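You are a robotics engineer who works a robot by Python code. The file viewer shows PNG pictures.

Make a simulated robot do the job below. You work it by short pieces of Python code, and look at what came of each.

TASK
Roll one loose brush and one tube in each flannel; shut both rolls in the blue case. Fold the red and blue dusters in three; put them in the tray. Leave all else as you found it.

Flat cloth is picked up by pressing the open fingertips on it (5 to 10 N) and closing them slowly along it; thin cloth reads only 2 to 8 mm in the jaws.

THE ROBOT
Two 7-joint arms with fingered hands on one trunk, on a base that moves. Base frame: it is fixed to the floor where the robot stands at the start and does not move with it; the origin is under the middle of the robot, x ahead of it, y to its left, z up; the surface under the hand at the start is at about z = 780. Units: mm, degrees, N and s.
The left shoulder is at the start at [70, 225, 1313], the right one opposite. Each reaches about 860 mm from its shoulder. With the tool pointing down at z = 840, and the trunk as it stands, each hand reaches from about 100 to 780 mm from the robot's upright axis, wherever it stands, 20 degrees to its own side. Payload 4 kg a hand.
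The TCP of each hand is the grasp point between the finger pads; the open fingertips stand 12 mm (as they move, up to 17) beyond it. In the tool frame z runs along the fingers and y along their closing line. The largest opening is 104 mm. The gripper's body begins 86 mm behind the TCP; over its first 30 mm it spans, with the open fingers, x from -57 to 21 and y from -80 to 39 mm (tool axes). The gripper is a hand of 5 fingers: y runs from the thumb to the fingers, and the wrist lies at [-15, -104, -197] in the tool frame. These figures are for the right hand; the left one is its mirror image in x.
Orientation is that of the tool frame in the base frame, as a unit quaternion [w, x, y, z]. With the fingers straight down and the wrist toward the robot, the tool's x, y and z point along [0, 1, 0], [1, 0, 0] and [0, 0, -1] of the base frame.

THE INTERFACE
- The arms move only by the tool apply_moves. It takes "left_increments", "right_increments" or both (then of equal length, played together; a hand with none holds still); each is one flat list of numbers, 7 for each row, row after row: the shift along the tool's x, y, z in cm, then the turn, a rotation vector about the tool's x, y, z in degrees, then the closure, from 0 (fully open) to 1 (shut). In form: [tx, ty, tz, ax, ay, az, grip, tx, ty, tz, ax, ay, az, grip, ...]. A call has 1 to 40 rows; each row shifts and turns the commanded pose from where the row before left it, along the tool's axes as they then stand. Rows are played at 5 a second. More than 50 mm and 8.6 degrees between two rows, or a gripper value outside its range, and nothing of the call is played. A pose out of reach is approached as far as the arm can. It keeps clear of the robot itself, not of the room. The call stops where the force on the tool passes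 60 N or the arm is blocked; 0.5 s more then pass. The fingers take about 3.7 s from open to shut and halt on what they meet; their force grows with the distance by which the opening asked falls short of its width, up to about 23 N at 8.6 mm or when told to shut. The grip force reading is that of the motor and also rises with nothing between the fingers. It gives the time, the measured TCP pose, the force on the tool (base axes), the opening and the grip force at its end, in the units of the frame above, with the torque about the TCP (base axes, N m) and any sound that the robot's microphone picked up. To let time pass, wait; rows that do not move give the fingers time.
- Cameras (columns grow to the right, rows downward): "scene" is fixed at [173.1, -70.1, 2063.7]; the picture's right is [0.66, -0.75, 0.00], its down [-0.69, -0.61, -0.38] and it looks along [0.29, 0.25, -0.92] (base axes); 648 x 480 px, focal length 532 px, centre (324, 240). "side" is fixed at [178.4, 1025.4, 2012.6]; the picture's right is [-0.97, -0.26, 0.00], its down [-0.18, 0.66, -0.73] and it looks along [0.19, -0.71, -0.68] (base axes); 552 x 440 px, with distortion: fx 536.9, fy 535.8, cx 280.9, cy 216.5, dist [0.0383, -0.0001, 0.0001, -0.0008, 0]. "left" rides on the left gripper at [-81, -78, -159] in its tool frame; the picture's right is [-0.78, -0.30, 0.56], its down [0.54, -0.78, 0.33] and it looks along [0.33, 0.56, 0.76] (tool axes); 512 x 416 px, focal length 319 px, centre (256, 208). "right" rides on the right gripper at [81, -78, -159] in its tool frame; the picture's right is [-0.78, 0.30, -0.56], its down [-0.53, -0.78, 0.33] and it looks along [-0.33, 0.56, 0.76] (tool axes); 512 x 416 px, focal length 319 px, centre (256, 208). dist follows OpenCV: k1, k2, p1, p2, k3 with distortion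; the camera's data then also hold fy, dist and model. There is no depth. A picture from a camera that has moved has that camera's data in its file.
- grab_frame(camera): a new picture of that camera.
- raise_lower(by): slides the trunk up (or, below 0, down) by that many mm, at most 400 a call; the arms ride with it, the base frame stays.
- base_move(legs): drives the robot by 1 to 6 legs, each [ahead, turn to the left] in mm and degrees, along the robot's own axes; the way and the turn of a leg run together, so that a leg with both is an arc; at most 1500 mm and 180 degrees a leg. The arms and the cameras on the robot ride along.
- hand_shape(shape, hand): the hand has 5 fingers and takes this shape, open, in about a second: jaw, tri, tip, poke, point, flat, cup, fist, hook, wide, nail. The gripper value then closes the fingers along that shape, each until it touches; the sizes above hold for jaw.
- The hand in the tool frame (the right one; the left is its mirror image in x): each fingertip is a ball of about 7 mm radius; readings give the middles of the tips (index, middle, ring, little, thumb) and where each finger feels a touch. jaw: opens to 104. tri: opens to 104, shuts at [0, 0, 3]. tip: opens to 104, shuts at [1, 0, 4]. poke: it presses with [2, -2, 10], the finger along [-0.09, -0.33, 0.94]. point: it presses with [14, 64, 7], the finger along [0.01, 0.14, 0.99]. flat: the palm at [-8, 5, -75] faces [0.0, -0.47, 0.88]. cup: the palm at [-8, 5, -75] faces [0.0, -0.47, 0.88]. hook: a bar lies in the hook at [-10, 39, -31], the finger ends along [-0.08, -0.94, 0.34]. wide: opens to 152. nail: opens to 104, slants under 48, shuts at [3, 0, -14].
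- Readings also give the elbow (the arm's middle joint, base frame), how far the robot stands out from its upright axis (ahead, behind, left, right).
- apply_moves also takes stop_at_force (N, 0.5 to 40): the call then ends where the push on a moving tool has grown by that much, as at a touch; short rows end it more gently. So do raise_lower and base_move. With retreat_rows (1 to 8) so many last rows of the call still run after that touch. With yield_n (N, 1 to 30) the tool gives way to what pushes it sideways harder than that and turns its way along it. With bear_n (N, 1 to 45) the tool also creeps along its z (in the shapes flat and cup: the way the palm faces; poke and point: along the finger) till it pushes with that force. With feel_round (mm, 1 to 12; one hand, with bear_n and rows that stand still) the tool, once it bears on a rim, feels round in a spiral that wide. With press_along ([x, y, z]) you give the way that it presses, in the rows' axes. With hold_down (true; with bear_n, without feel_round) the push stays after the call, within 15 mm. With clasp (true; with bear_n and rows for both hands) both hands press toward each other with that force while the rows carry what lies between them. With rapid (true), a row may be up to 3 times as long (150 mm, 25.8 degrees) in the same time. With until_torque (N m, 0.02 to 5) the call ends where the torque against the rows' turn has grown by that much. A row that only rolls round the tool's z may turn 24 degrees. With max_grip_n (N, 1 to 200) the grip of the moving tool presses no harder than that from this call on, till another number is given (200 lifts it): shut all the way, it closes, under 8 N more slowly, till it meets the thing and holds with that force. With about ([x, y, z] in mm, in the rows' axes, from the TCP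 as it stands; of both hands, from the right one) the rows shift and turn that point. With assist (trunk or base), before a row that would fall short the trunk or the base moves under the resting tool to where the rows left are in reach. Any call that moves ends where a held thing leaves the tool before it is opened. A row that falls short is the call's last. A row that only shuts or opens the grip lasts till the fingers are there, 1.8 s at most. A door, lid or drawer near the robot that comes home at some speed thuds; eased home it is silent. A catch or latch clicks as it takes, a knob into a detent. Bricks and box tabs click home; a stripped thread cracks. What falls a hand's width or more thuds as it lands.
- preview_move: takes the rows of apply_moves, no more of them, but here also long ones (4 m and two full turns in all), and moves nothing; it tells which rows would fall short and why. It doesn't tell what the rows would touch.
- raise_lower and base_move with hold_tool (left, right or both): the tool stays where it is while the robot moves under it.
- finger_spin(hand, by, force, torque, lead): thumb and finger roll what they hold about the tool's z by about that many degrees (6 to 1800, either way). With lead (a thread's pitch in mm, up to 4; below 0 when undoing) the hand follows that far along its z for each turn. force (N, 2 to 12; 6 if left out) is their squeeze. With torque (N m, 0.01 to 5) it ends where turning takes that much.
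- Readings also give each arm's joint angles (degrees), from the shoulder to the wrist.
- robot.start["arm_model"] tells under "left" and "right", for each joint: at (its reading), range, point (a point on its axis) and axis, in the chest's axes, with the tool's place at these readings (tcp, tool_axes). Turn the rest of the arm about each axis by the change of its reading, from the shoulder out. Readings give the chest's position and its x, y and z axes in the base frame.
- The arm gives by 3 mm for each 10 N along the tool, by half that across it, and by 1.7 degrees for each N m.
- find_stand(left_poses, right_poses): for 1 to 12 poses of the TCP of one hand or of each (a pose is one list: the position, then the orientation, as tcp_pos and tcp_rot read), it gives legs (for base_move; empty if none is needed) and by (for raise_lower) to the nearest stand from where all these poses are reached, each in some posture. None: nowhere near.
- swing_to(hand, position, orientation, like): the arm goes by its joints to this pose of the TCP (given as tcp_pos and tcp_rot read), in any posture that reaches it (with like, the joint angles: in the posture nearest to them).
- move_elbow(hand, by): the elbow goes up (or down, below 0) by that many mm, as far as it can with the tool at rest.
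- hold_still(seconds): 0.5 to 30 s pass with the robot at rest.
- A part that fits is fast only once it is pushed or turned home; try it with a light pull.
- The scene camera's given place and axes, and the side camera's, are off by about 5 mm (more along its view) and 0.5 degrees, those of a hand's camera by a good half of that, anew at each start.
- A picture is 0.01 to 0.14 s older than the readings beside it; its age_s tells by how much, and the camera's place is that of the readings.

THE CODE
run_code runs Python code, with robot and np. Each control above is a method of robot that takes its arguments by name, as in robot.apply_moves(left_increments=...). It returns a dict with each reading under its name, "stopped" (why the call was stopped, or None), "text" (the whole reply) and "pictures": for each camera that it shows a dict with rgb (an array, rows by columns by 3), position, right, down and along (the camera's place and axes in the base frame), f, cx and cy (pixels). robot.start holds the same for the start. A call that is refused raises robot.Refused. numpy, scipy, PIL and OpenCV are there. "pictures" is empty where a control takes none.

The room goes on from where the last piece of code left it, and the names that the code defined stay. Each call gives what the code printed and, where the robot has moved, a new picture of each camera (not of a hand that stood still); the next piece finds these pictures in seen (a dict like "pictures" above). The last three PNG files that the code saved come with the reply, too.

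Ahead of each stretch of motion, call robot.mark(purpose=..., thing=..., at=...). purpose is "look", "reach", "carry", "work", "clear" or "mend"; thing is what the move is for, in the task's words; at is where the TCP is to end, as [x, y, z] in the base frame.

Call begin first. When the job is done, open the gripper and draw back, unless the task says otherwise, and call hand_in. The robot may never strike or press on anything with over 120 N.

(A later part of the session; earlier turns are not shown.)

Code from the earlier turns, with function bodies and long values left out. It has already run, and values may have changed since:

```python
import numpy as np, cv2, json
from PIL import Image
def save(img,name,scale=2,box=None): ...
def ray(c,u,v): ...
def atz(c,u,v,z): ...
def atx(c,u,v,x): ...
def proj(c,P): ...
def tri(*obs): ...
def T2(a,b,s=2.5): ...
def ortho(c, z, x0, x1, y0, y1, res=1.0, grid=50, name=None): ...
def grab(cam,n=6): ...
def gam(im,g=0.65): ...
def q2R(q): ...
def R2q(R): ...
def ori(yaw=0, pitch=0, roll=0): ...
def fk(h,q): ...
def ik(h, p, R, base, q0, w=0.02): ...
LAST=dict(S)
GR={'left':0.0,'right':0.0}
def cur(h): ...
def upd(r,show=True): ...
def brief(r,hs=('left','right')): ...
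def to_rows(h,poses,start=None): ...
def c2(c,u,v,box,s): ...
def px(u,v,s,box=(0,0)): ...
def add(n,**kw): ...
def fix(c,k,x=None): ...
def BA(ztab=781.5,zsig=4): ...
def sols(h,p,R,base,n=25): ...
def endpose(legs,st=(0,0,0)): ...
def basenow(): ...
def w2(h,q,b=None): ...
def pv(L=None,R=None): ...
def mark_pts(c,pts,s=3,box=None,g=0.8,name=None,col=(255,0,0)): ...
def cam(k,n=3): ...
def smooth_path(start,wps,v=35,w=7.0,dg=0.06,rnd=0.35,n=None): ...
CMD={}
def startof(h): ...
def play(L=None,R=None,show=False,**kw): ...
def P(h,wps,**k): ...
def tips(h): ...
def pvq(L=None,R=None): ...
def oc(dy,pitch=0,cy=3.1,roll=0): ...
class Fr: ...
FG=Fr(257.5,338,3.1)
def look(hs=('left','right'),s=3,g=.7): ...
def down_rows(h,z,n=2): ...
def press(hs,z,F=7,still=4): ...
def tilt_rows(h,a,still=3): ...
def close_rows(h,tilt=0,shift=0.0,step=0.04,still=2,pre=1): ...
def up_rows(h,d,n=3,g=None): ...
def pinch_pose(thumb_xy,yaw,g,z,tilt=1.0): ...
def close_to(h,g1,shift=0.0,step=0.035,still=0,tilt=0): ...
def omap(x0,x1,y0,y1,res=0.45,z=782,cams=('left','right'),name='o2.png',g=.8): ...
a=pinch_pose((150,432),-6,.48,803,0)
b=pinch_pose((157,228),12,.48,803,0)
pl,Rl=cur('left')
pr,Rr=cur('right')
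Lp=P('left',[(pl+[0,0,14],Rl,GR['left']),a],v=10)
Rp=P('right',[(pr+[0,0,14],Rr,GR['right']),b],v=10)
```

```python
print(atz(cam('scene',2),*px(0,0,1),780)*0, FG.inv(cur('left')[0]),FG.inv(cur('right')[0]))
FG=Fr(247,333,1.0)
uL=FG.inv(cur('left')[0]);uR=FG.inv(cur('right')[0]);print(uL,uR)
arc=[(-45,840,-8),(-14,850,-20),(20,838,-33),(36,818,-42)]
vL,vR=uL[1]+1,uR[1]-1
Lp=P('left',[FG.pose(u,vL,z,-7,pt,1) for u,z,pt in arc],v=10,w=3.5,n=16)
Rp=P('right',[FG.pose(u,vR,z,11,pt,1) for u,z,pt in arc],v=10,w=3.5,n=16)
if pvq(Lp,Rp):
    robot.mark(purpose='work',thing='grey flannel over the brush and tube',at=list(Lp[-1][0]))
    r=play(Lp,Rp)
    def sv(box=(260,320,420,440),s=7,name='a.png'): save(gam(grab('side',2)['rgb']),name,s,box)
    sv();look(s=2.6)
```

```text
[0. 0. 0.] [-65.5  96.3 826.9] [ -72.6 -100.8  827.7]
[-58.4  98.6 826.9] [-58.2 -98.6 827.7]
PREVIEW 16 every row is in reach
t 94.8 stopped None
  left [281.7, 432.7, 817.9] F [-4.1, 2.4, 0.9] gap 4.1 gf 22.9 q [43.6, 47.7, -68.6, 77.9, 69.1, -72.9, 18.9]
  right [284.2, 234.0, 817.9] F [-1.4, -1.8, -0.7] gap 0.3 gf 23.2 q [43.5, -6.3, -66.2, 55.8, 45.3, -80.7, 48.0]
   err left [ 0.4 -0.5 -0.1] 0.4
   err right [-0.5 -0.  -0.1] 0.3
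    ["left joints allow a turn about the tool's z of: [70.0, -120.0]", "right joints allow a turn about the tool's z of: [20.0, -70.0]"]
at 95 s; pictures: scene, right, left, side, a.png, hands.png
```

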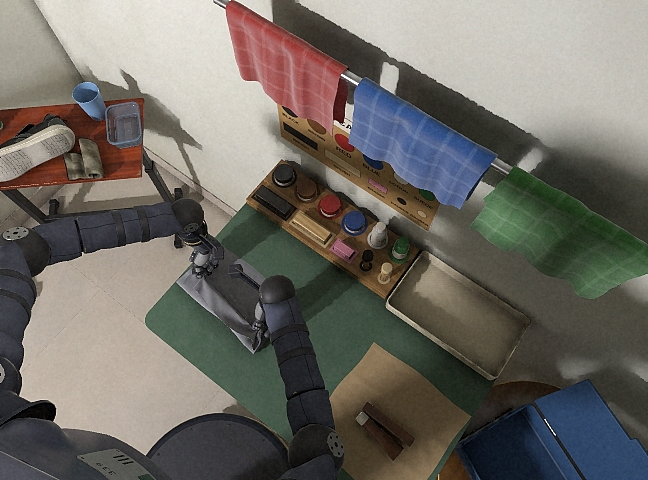

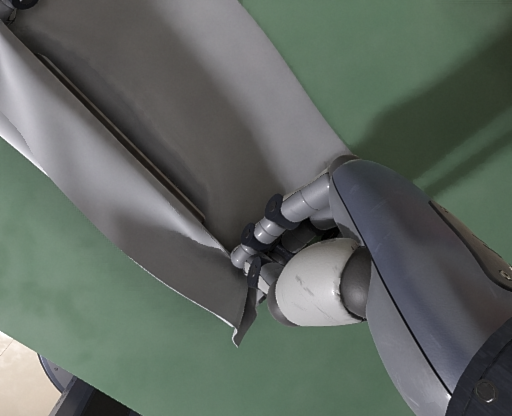

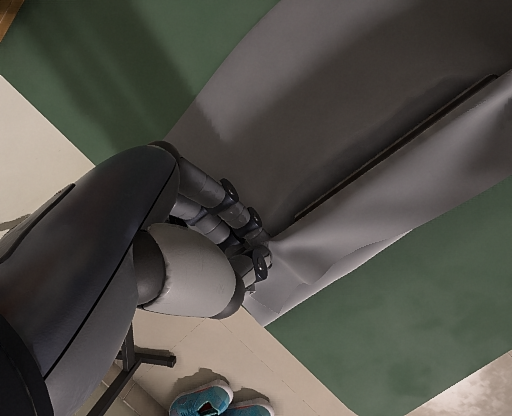

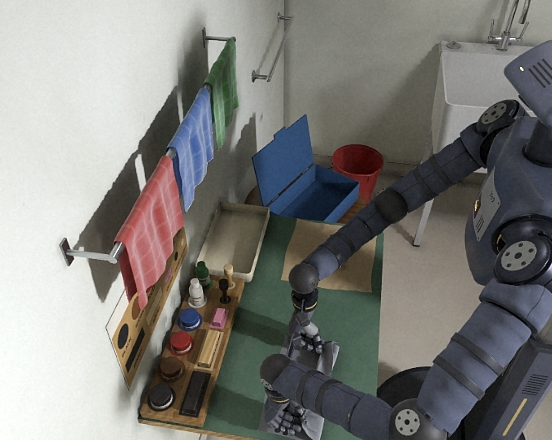

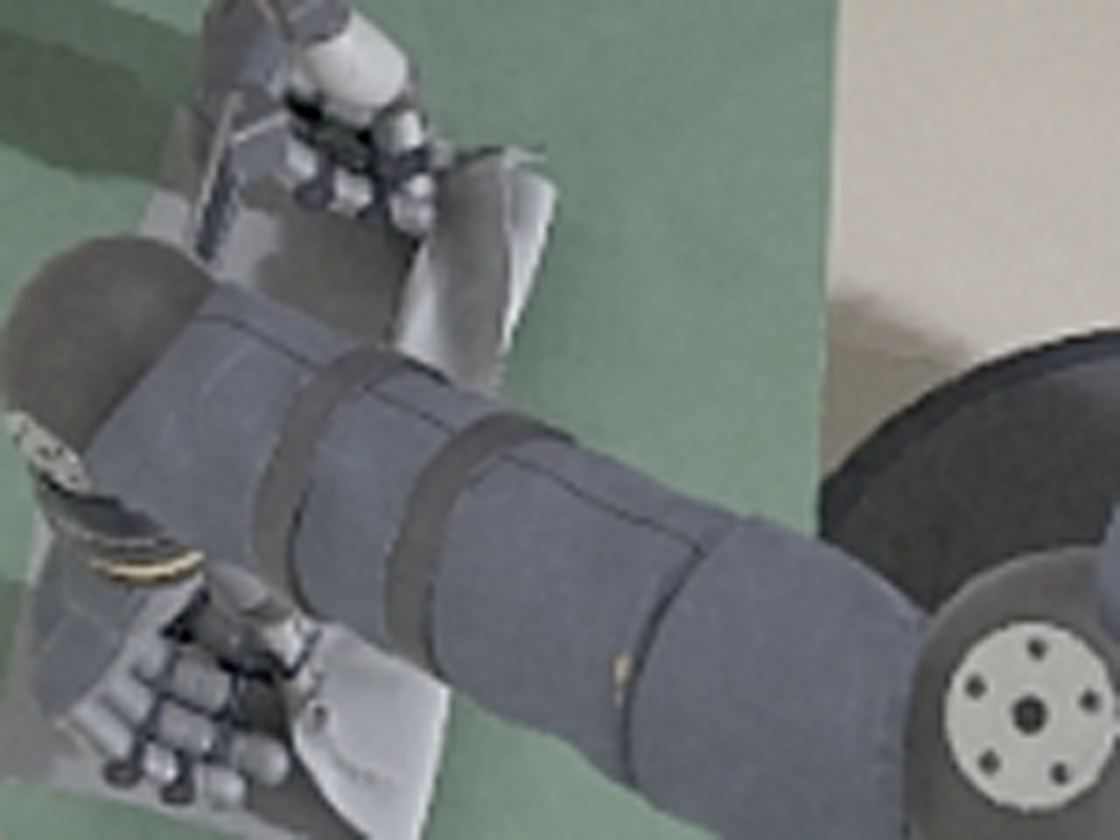

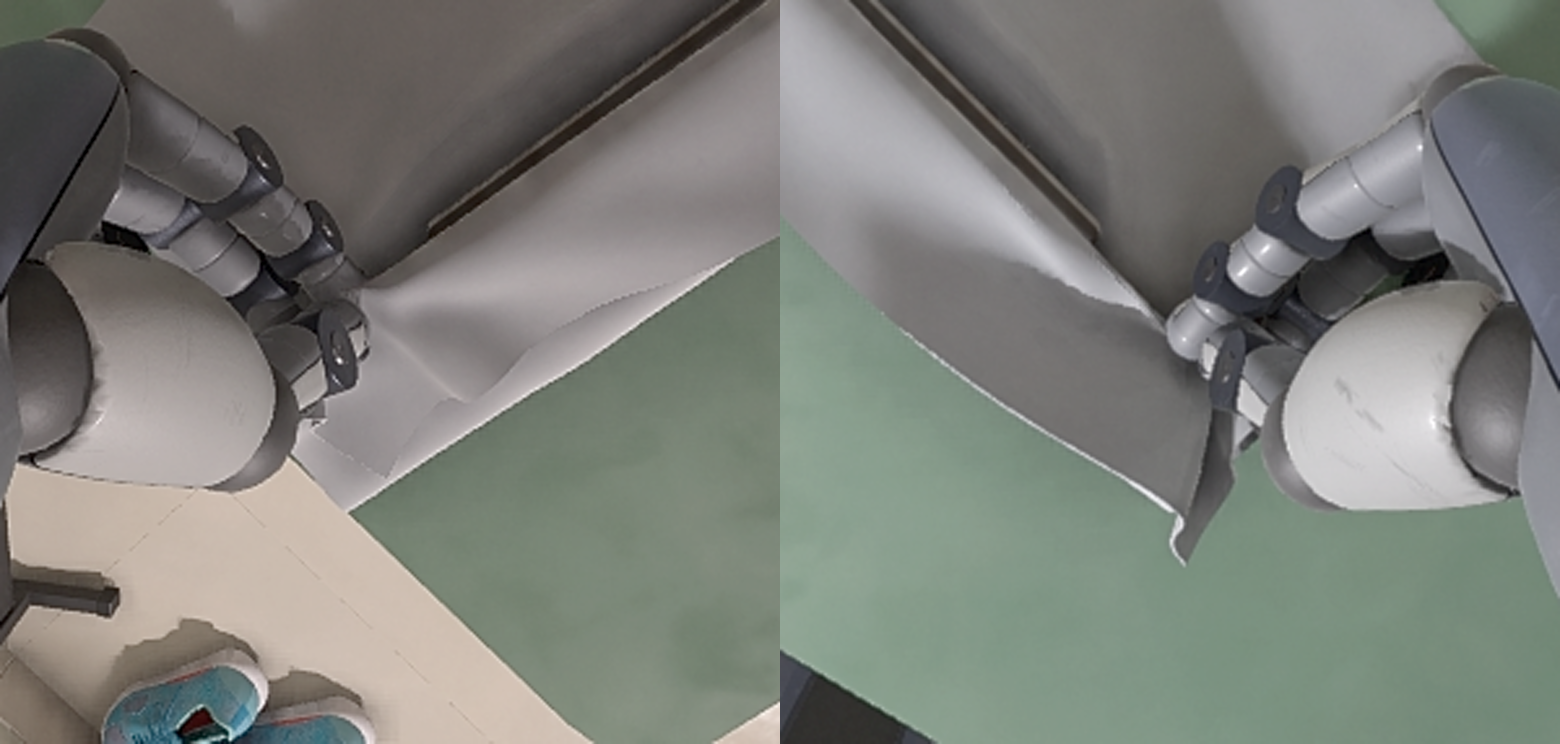

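```python
Lp=P('left',[FG.pose(44,vL,811,-7,-44,1),FG.pose(50,vL,803,-7,-45,1)],v=6,n=4)
Rp=P('right',[FG.pose(44,vR,811,11,-44,1),FG.pose(50,vR,803,11,-45,1)],v=6,n=4)
r=play(Lp,Rp)
omap(170,430,160,510,z=800,cams=('scene','left'));look(s=2.6);sv()
```

```text
t 95.9 stopped None
  left [295.8, 432.3, 803.2] F [-4.3, 1.3, 0.0] gap 4.1 gf 23.0 q [45.1, 42.5, -69.0, 68.1, 70.8, -74.4, 14.1]
  right [298.7, 234.5, 803.5] F [-0.6, -0.7, -0.3] gap 0.3 gf 23.5 q [48.5, -9.5, -71.7, 42.7, 55.6, -75.3, 43.0]
   err left [ 0.5 -1.2  0.2] 0.1
   err right [-0.   0.2  0.5] 0.2
    ["left joints allow a turn about the tool's z of: [50.0, -100.0]", "right joints allow a turn about the tool's z of: [10.0, -50.0]"]
at 96 s; pictures: scene, right, left, side, o2.png, hands.png, a.png
```

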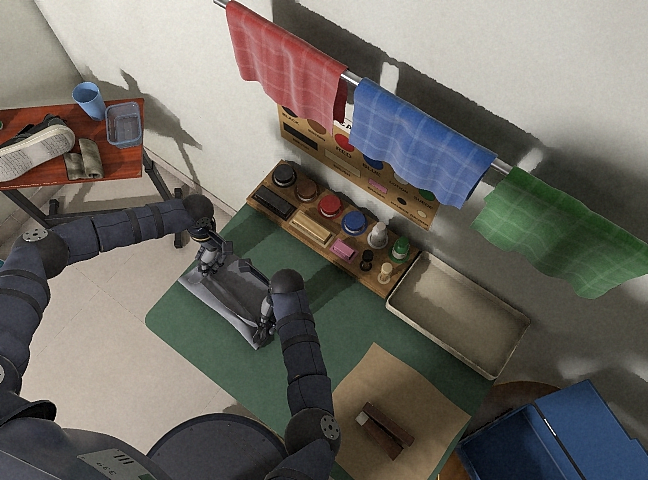

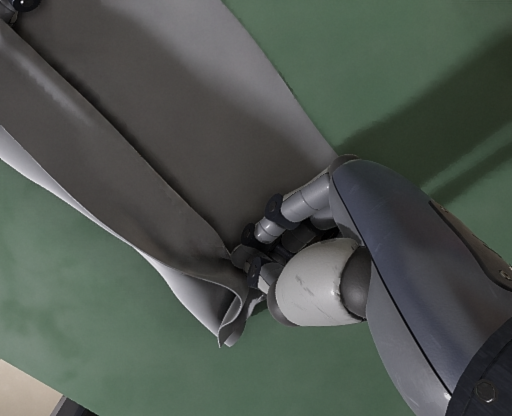

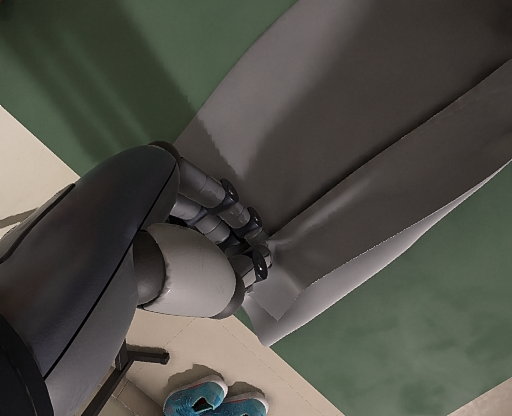

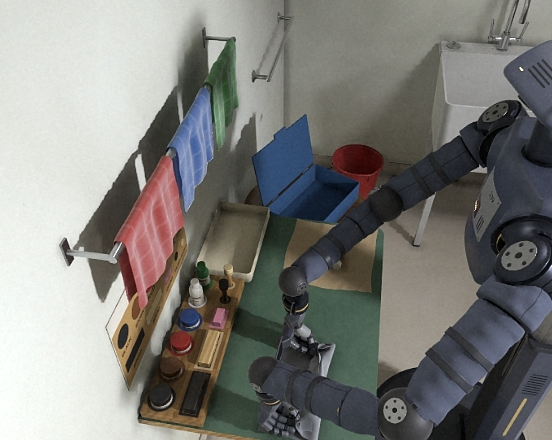

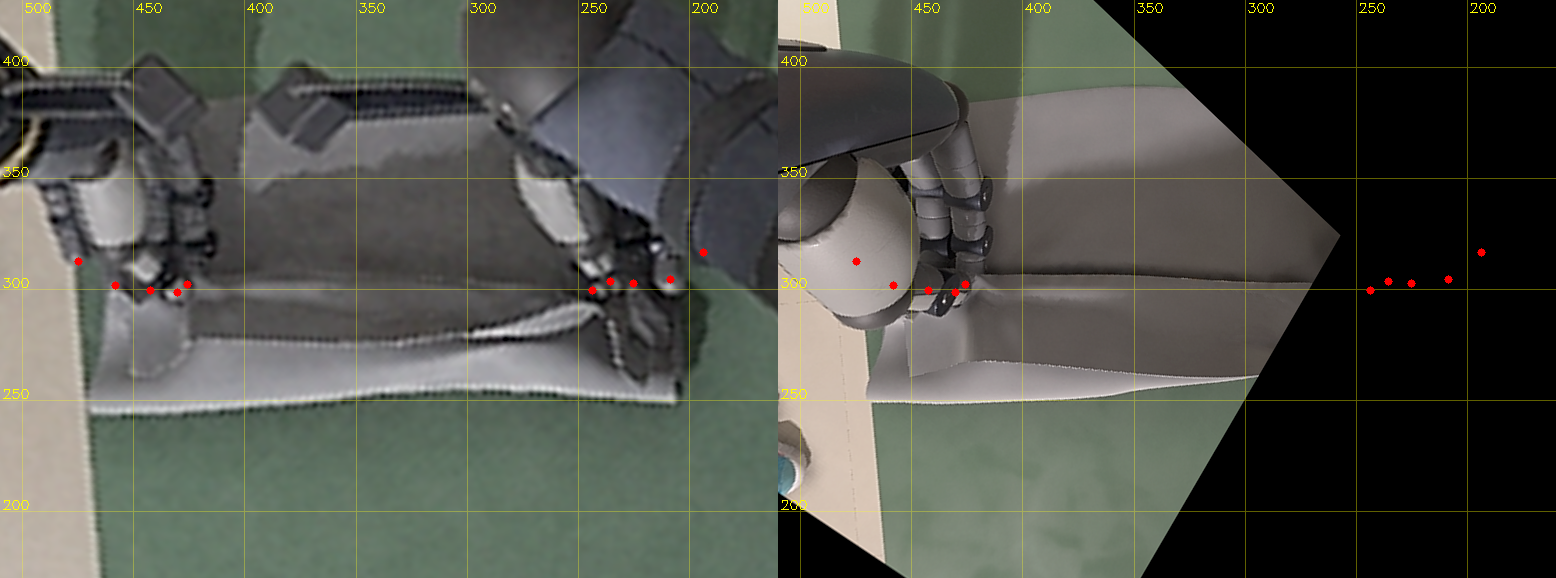

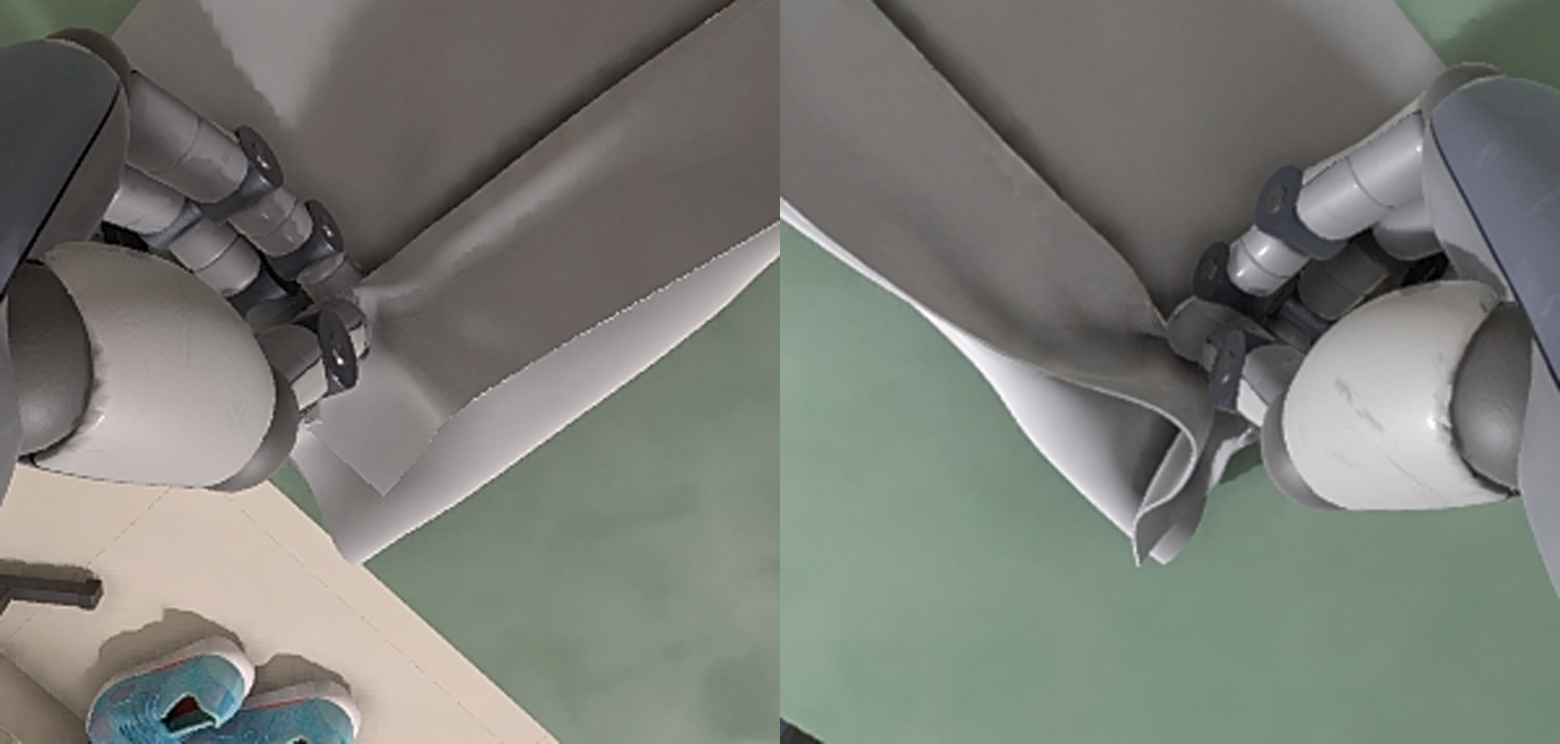

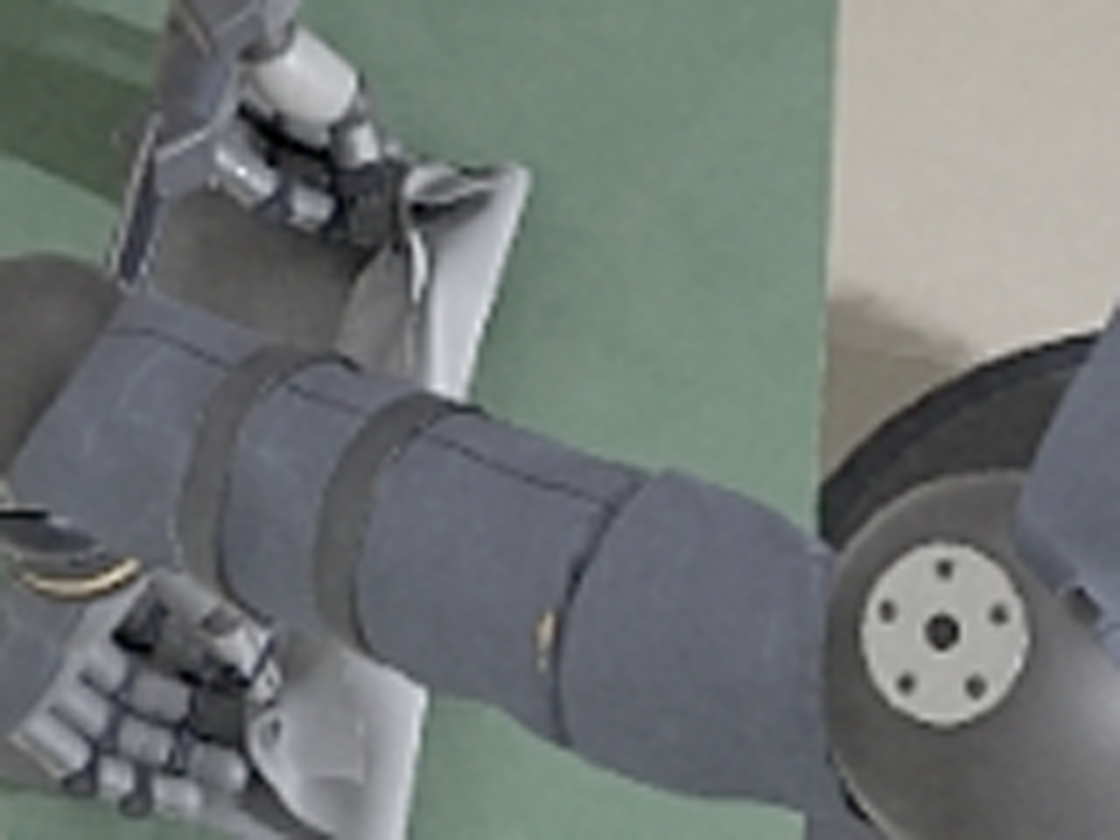

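```python
robot.mark(purpose='clear',thing='grey flannel',at=list(FG.p(95,vL,860)))
r=play([FG.pose(51,vL,808,-7,-45,.8)],[FG.pose(51,vR,808,11,-45,.8)])
Lp=P('left',[FG.pose(70,vL,826,-7,-36,.76),FG.pose(105,vL,865,-7,-12,.7)],v=14,w=5,n=9)
Rp=P('right',[FG.pose(70,vR,826,11,-36,.76),FG.pose(105,vR,865,11,-12,.7)],v=14,w=5,n=9)
if pvq(Lp,Rp): r=play(Lp,Rp)
omap(170,430,160,510,z=800,cams=('left','right'));omap(170,430,160,510,z=800,cams=('scene','side'),name='o1.png');
```

```text
t 96.7 stopped None
  left [296.5, 433.9, 808.0] F [-4.2, 3.0, -0.5] gap 18.6 gf 0.0 q [45.5, 43.0, -68.8, 68.9, 70.9, -75.0, 14.4]
  right [299.7, 234.1, 807.2] F [-1.0, -2.9, -1.6] gap 18.6 gf 0.2 q [49.5, -8.9, -73.5, 43.7, 57.5, -75.3, 44.0]
   err left [0.2 0.4 0. ] 0.2
   err right [-0.  -0.2 -0.8] 0.1
    ["left joints allow a turn about the tool's z of: [50.0, -100.0]", "right joints allow a turn about the tool's z of: [20.0, -50.0]"]
PREVIEW 9 every row is in reach
t 99.0 stopped None
  left [350.6, 433.3, 864.6] F [-1.9, 2.6, -1.3] gap 28.7 gf 0.0 q [40.4, 57.4, -65.0, 95.0, 51.3, -51.4, 31.4]
  right [353.8, 235.1, 864.3] F [-1.0, -1.1, -1.8] gap 30.4 gf 0.1 q [57.6, 1.8, -90.0, 74.9, 35.1, -70.7, 74.2]
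   err left [ 0.4 -1.2 -0.4] 0.2
   err right [ 0.1 -0.1 -0.7] 0.2
    ["left joints allow a turn about the tool's z of: [120.0, -170.0]", "right joints allow a turn about the tool's z of: [50.0, -100.0]"]
at 99 s; pictures: scene, right, left, side, o2.png, o1.png
```

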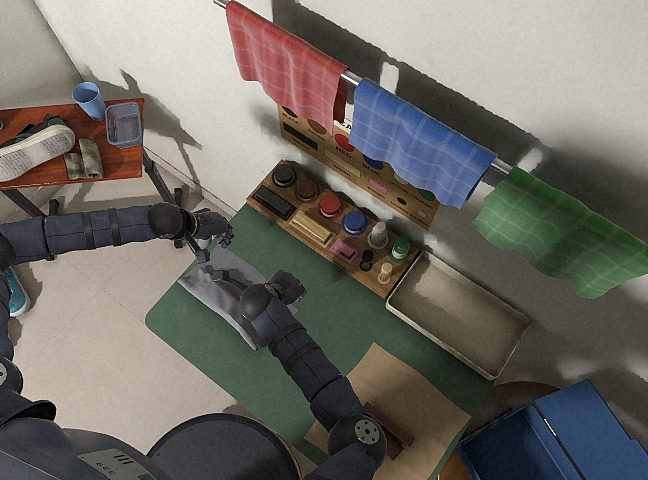

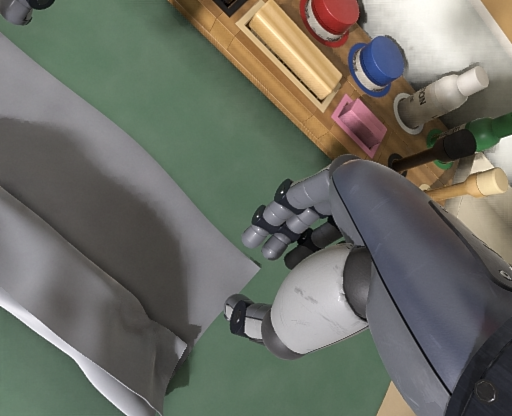

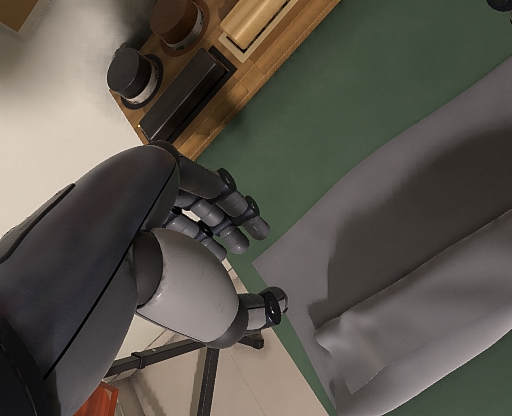

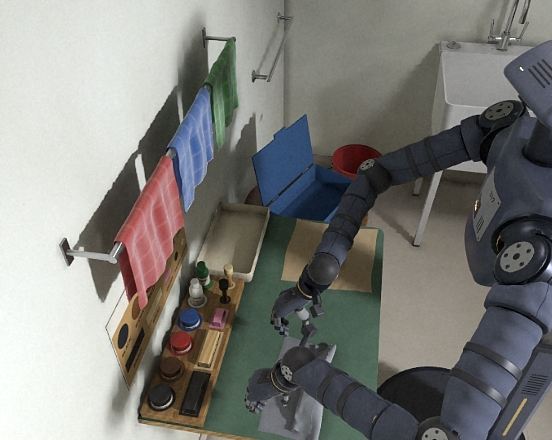

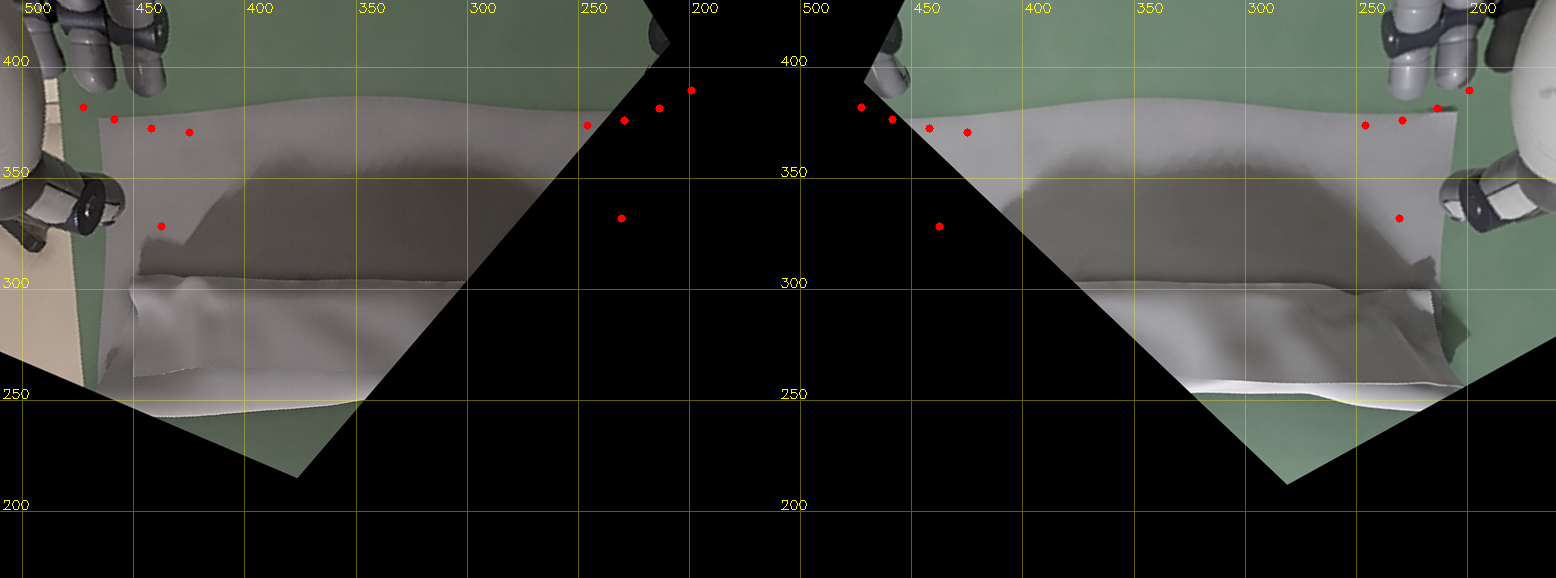

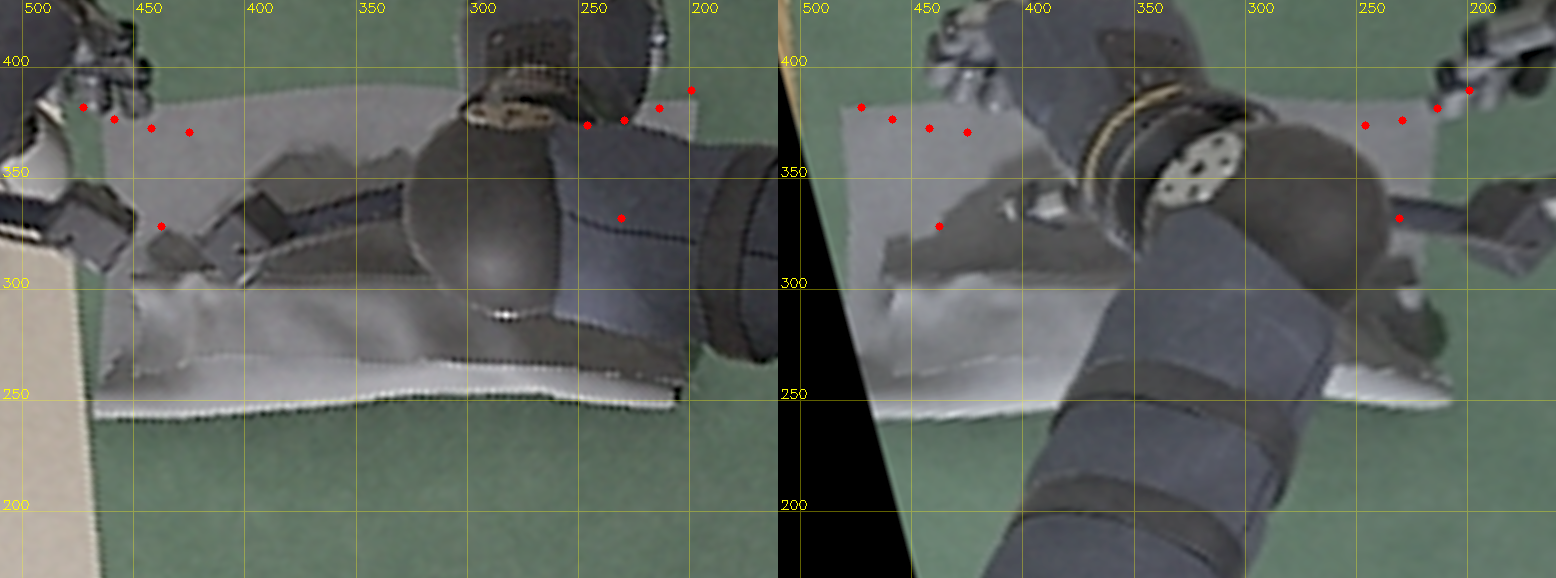

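```python
C0={k:cam(k,4) for k in ['scene','side','left','right']}
def at_tip(tip_tool,p,R): return np.array(p,float)-R.apply(tip_tool)
MIDL=lambda g:np.array([11,7+52*(1-g),4.])
R_=ori(0,8);g=.1
tgt=at_tip(MIDL(g),(250,338,842),R_);print(tgt)
Lp=P('left',[((290,385,880),ori(-2,0),.45),(tgt+[5,5,18],R_,.15),(tgt,R_,g)],v=24,dg=.07)
Rp=P('right',[((345,180,875),ori(15,-8),.7)],v=20)
if pvq(Lp,Rp):
    robot.mark(purpose='mend',thing='turned-back edge of the grey flannel',at=list(tgt))
    r=play(Lp,Rp);print(tips('left'))
    C1={k:cam(k,4) for k in ['scene','side','left','right']}
    omap(170,430,160,510,z=800,cams=('left','right'));omap(170,430,160,510,z=800,cams=('scene','side'),name='o1.png');
    mark_pts(C1['left'],[],3,(130,30,512,350),.6,'a.png')
```

```text
[196.2 327.  838.5]
PREVIEW 11 every row is in reach
t 101.6 stopped None
  left [195.6, 326.0, 837.8] F [-0.8, 1.2, 0.8] gap 94.8 gf 0.0 q [5.6, 58.5, -65.5, 125.2, -20.0, -59.0, 83.6]
  right [344.5, 179.8, 874.9] F [-0.5, 0.5, -1.1] gap 30.7 gf 0.1 q [58.6, 12.1, -92.8, 89.6, 30.5, -72.6, 76.3]
   err left [-0.6 -1.  -0.7] 0.3
   err right [-0.5 -0.2 -0.1] 0.2
    ["left joints allow a turn about the tool's z of: [80.0, -110.0]", "right joints allow a turn about the tool's z of: [80.0, -130.0]"]
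[[249.6 319.8 841.4]
 [249.  337.9 841.8]
 [249.8 353.4 845.4]
 [244.9 368.2 860.6]
 [141.7 326.8 827.4]]
at 102 s; pictures: scene, right, left, side, o2.png, o1.png, a.png
```

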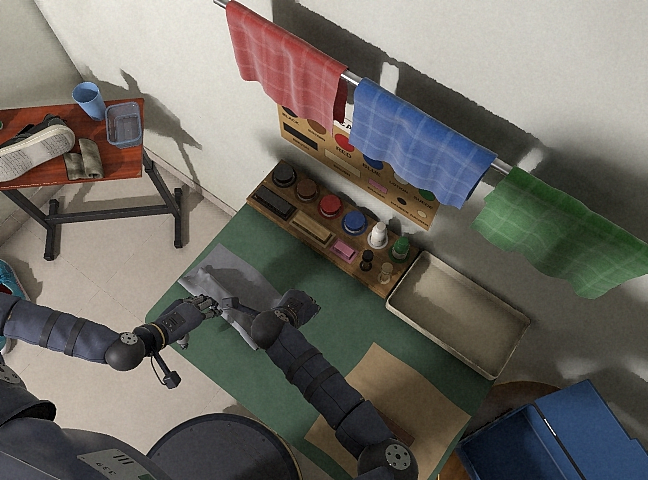

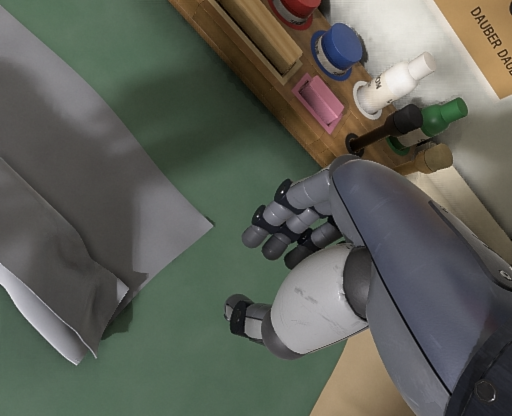

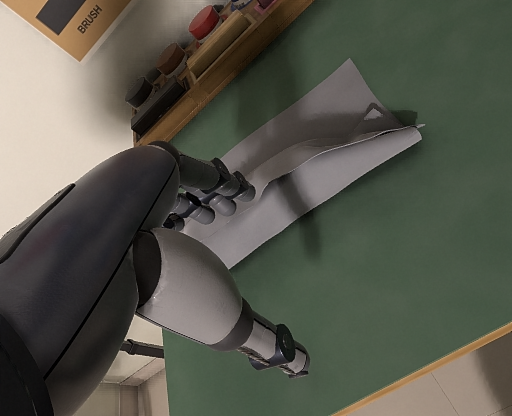

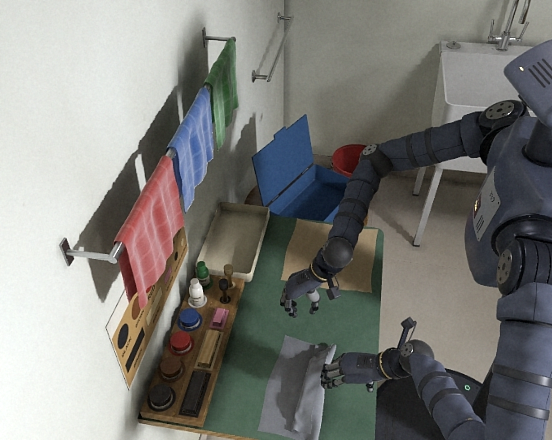

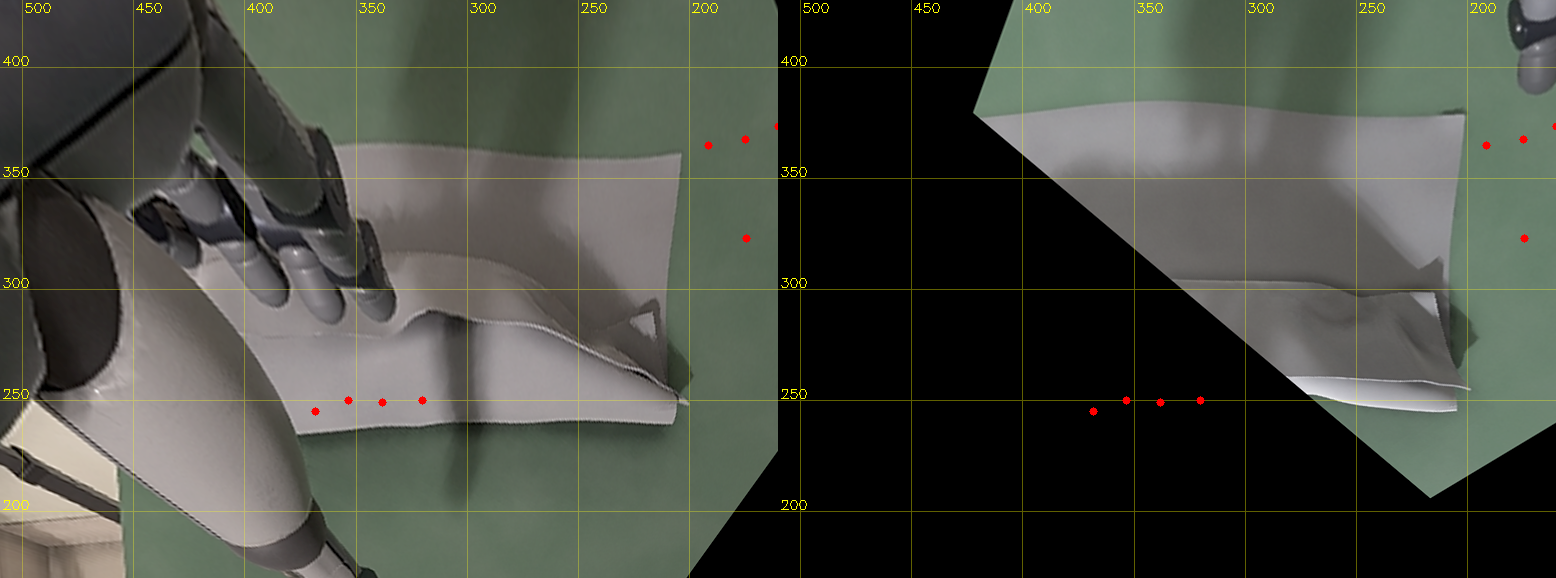

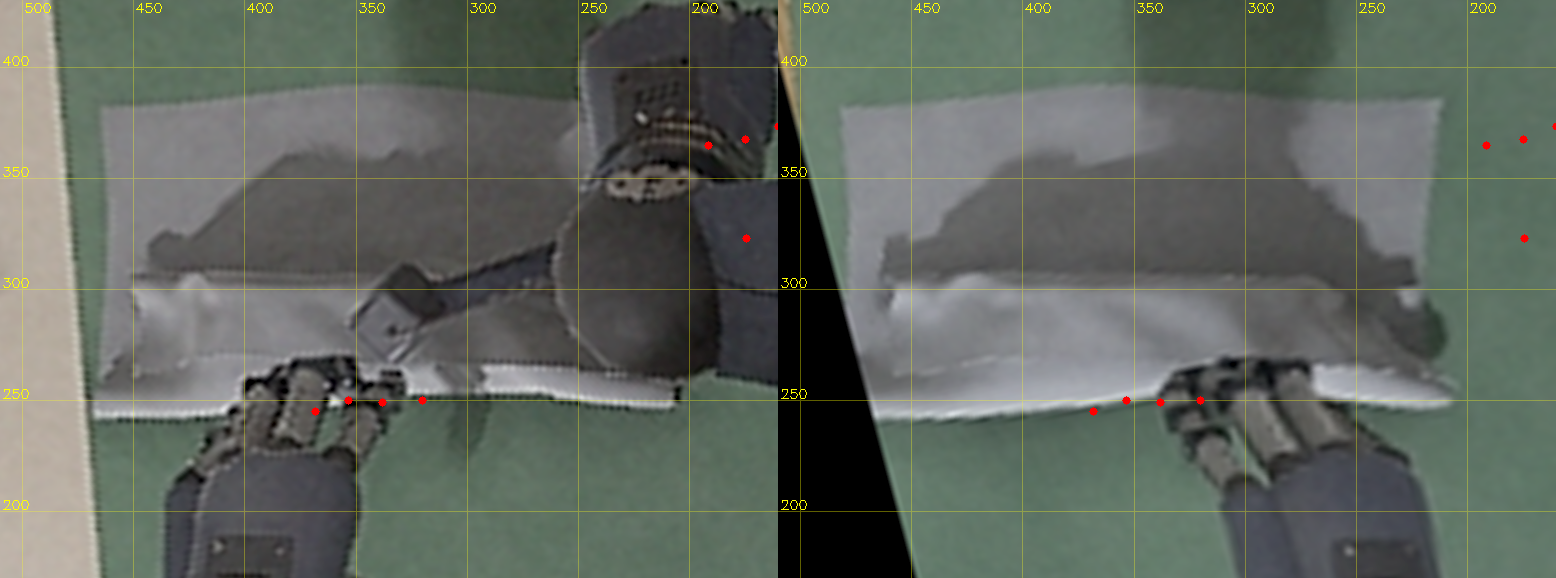

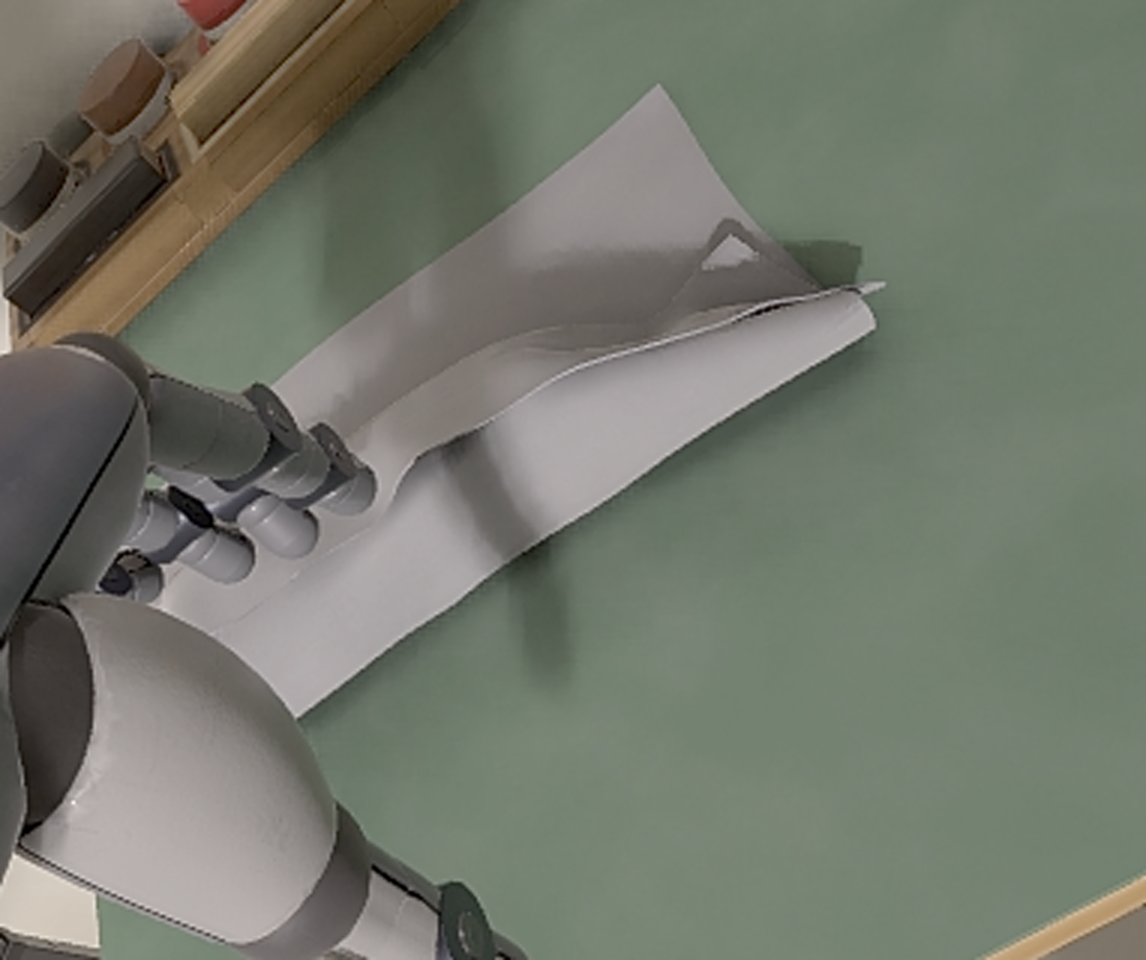

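```python
R_=ori(0,8);g=.1
W=lambda x,y,z,R=R_,g=g:(at_tip(MIDL(g),(x,y,z),R),R,g)
Lp=P('left',[W(252,348,824),W(258,349,821),W(296,349,820.5)],v=7)
r=play(Lp);print(tips('left'))
def view2(name='a.png'):
    a=mark_pts(cam('left',2),[],2.4,(130,30,512,400),.6);b=mark_pts(cam('right',2),[],2.4,(0,30,270,400),.6)
    Image.fromarray(np.hstack([a,b])).save(name)
view2();omap(170,430,160,510,z=800,cams=('scene','side'),name='o1.png');
```

```text
t 104.3 stopped None
  left [241.8, 337.2, 817.1] F [0.0, 1.7, -0.4] gap 94.5 gf 0.0 q [10.4, 55.3, -63.9, 116.4, -14.4, -53.2, 80.3]
   err left [-0.4 -0.8  0.1] 0.3
    ["left joints allow a turn about the tool's z of: [80.0, -120.0]"]
[[295.8 331.  820.7]
 [295.2 349.1 821.1]
 [296.  364.6 824.7]
 [291.4 378.9 839.9]
 [188.2 339.5 806.5]]
at 104 s; pictures: scene, left, side, a.png, o1.png
```

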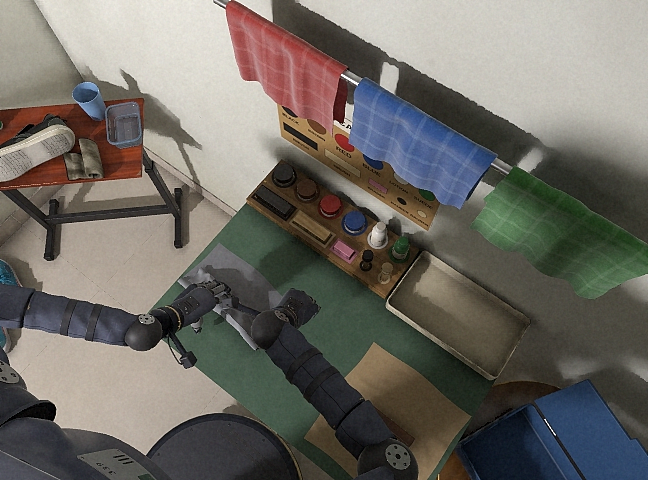

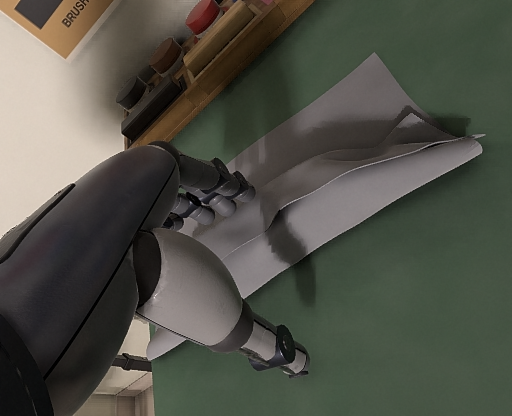

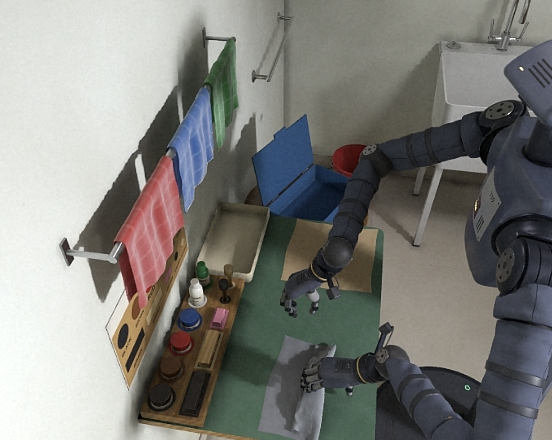

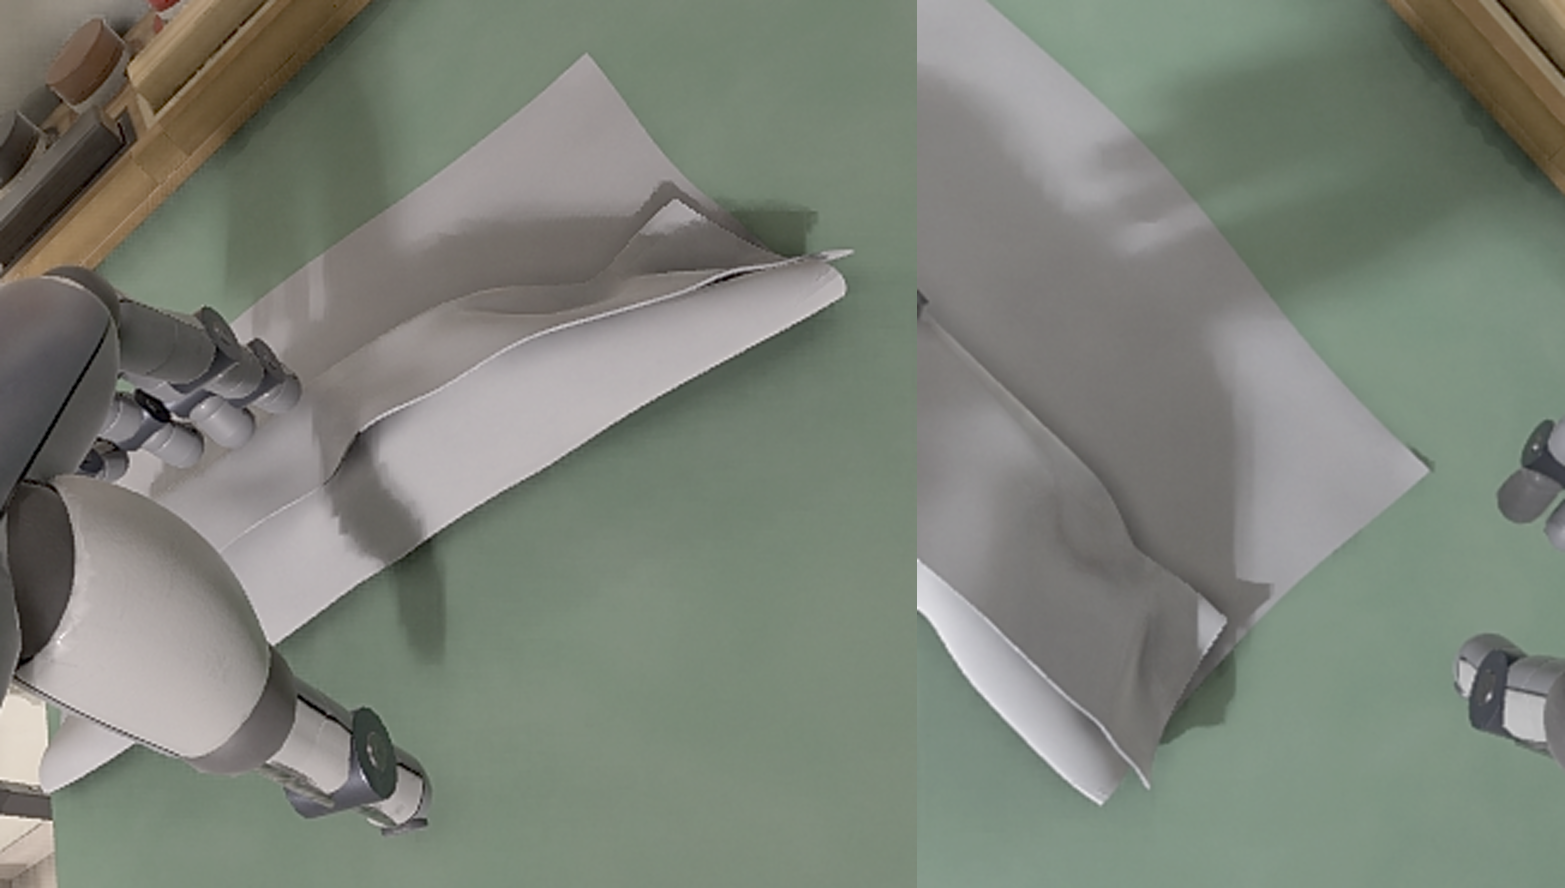

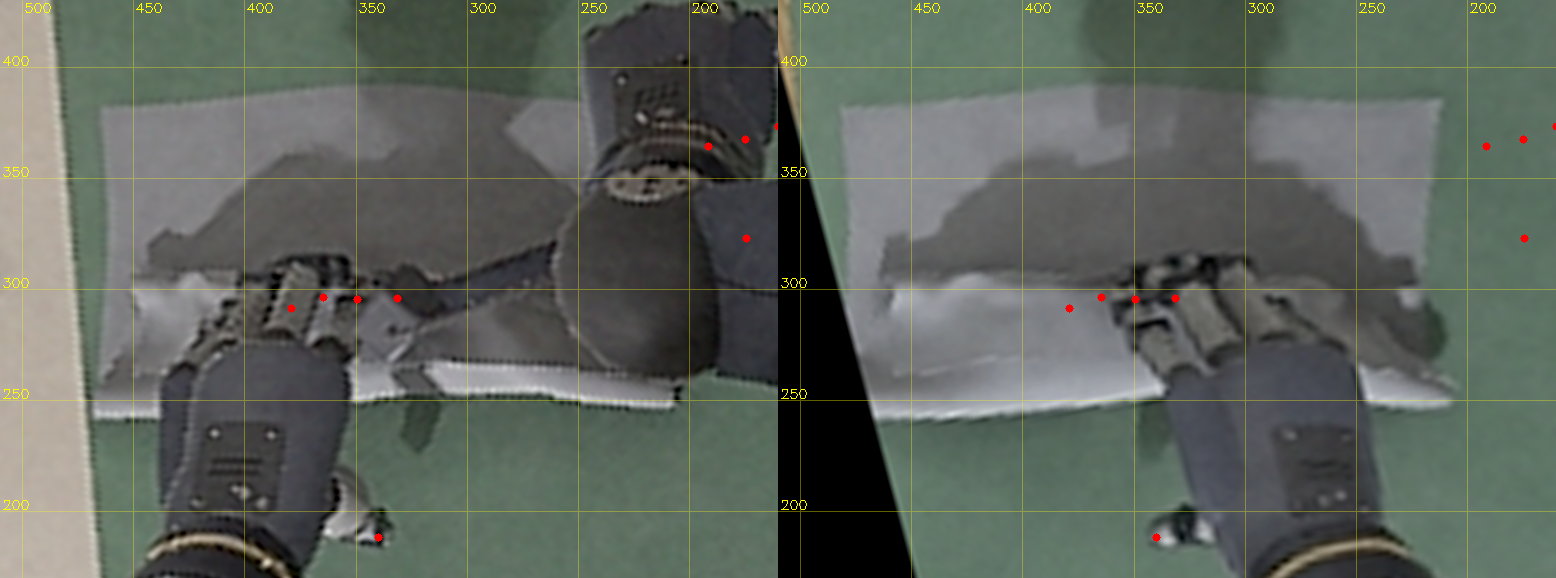

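```python
C2={k:cam(k,4) for k in ['scene','side','left','right']}
def curve3d(cA,ptsA,cB,ptsB):
    # for each point of A find the place on polyline B whose ray meets it
    B=np.array(ptsB,float);d=np.r_[0,np.cumsum(np.linalg.norm(np.diff(B,axis=0),axis=1))];t=np.linspace(0,d[-1],300)
    Bs=np.stack([np.interp(t,d,B[:,0]),np.interp(t,d,B[:,1])],1);out=[]
    for a in ptsA:
        best=min((tri((cA,*a),(cB,*b)) for b in Bs),key=lambda r:r[1][0]+r[1][1]);out.append(best)
    return out
mark_pts(C2['left'],[],5,(190,100,500,300),.6,'a.png');mark_pts(C0['right'],[],5,(0,170,220,416),.8,'b.png');mark_pts(C0['left'],[],5,(280,200,512,416),.6,'c.png')
print(C2['left']['position'],C0['right']['position'],C0['left']['position'],C1['left']['position'])
```

```text
[141.4 257.7 963.4] [ 295.   299.  1041.9] [ 299.4  363.4 1038.5] [ 95.2 246.4 983.8]
at 104 s; pictures: a.png, b.png, c.png
```

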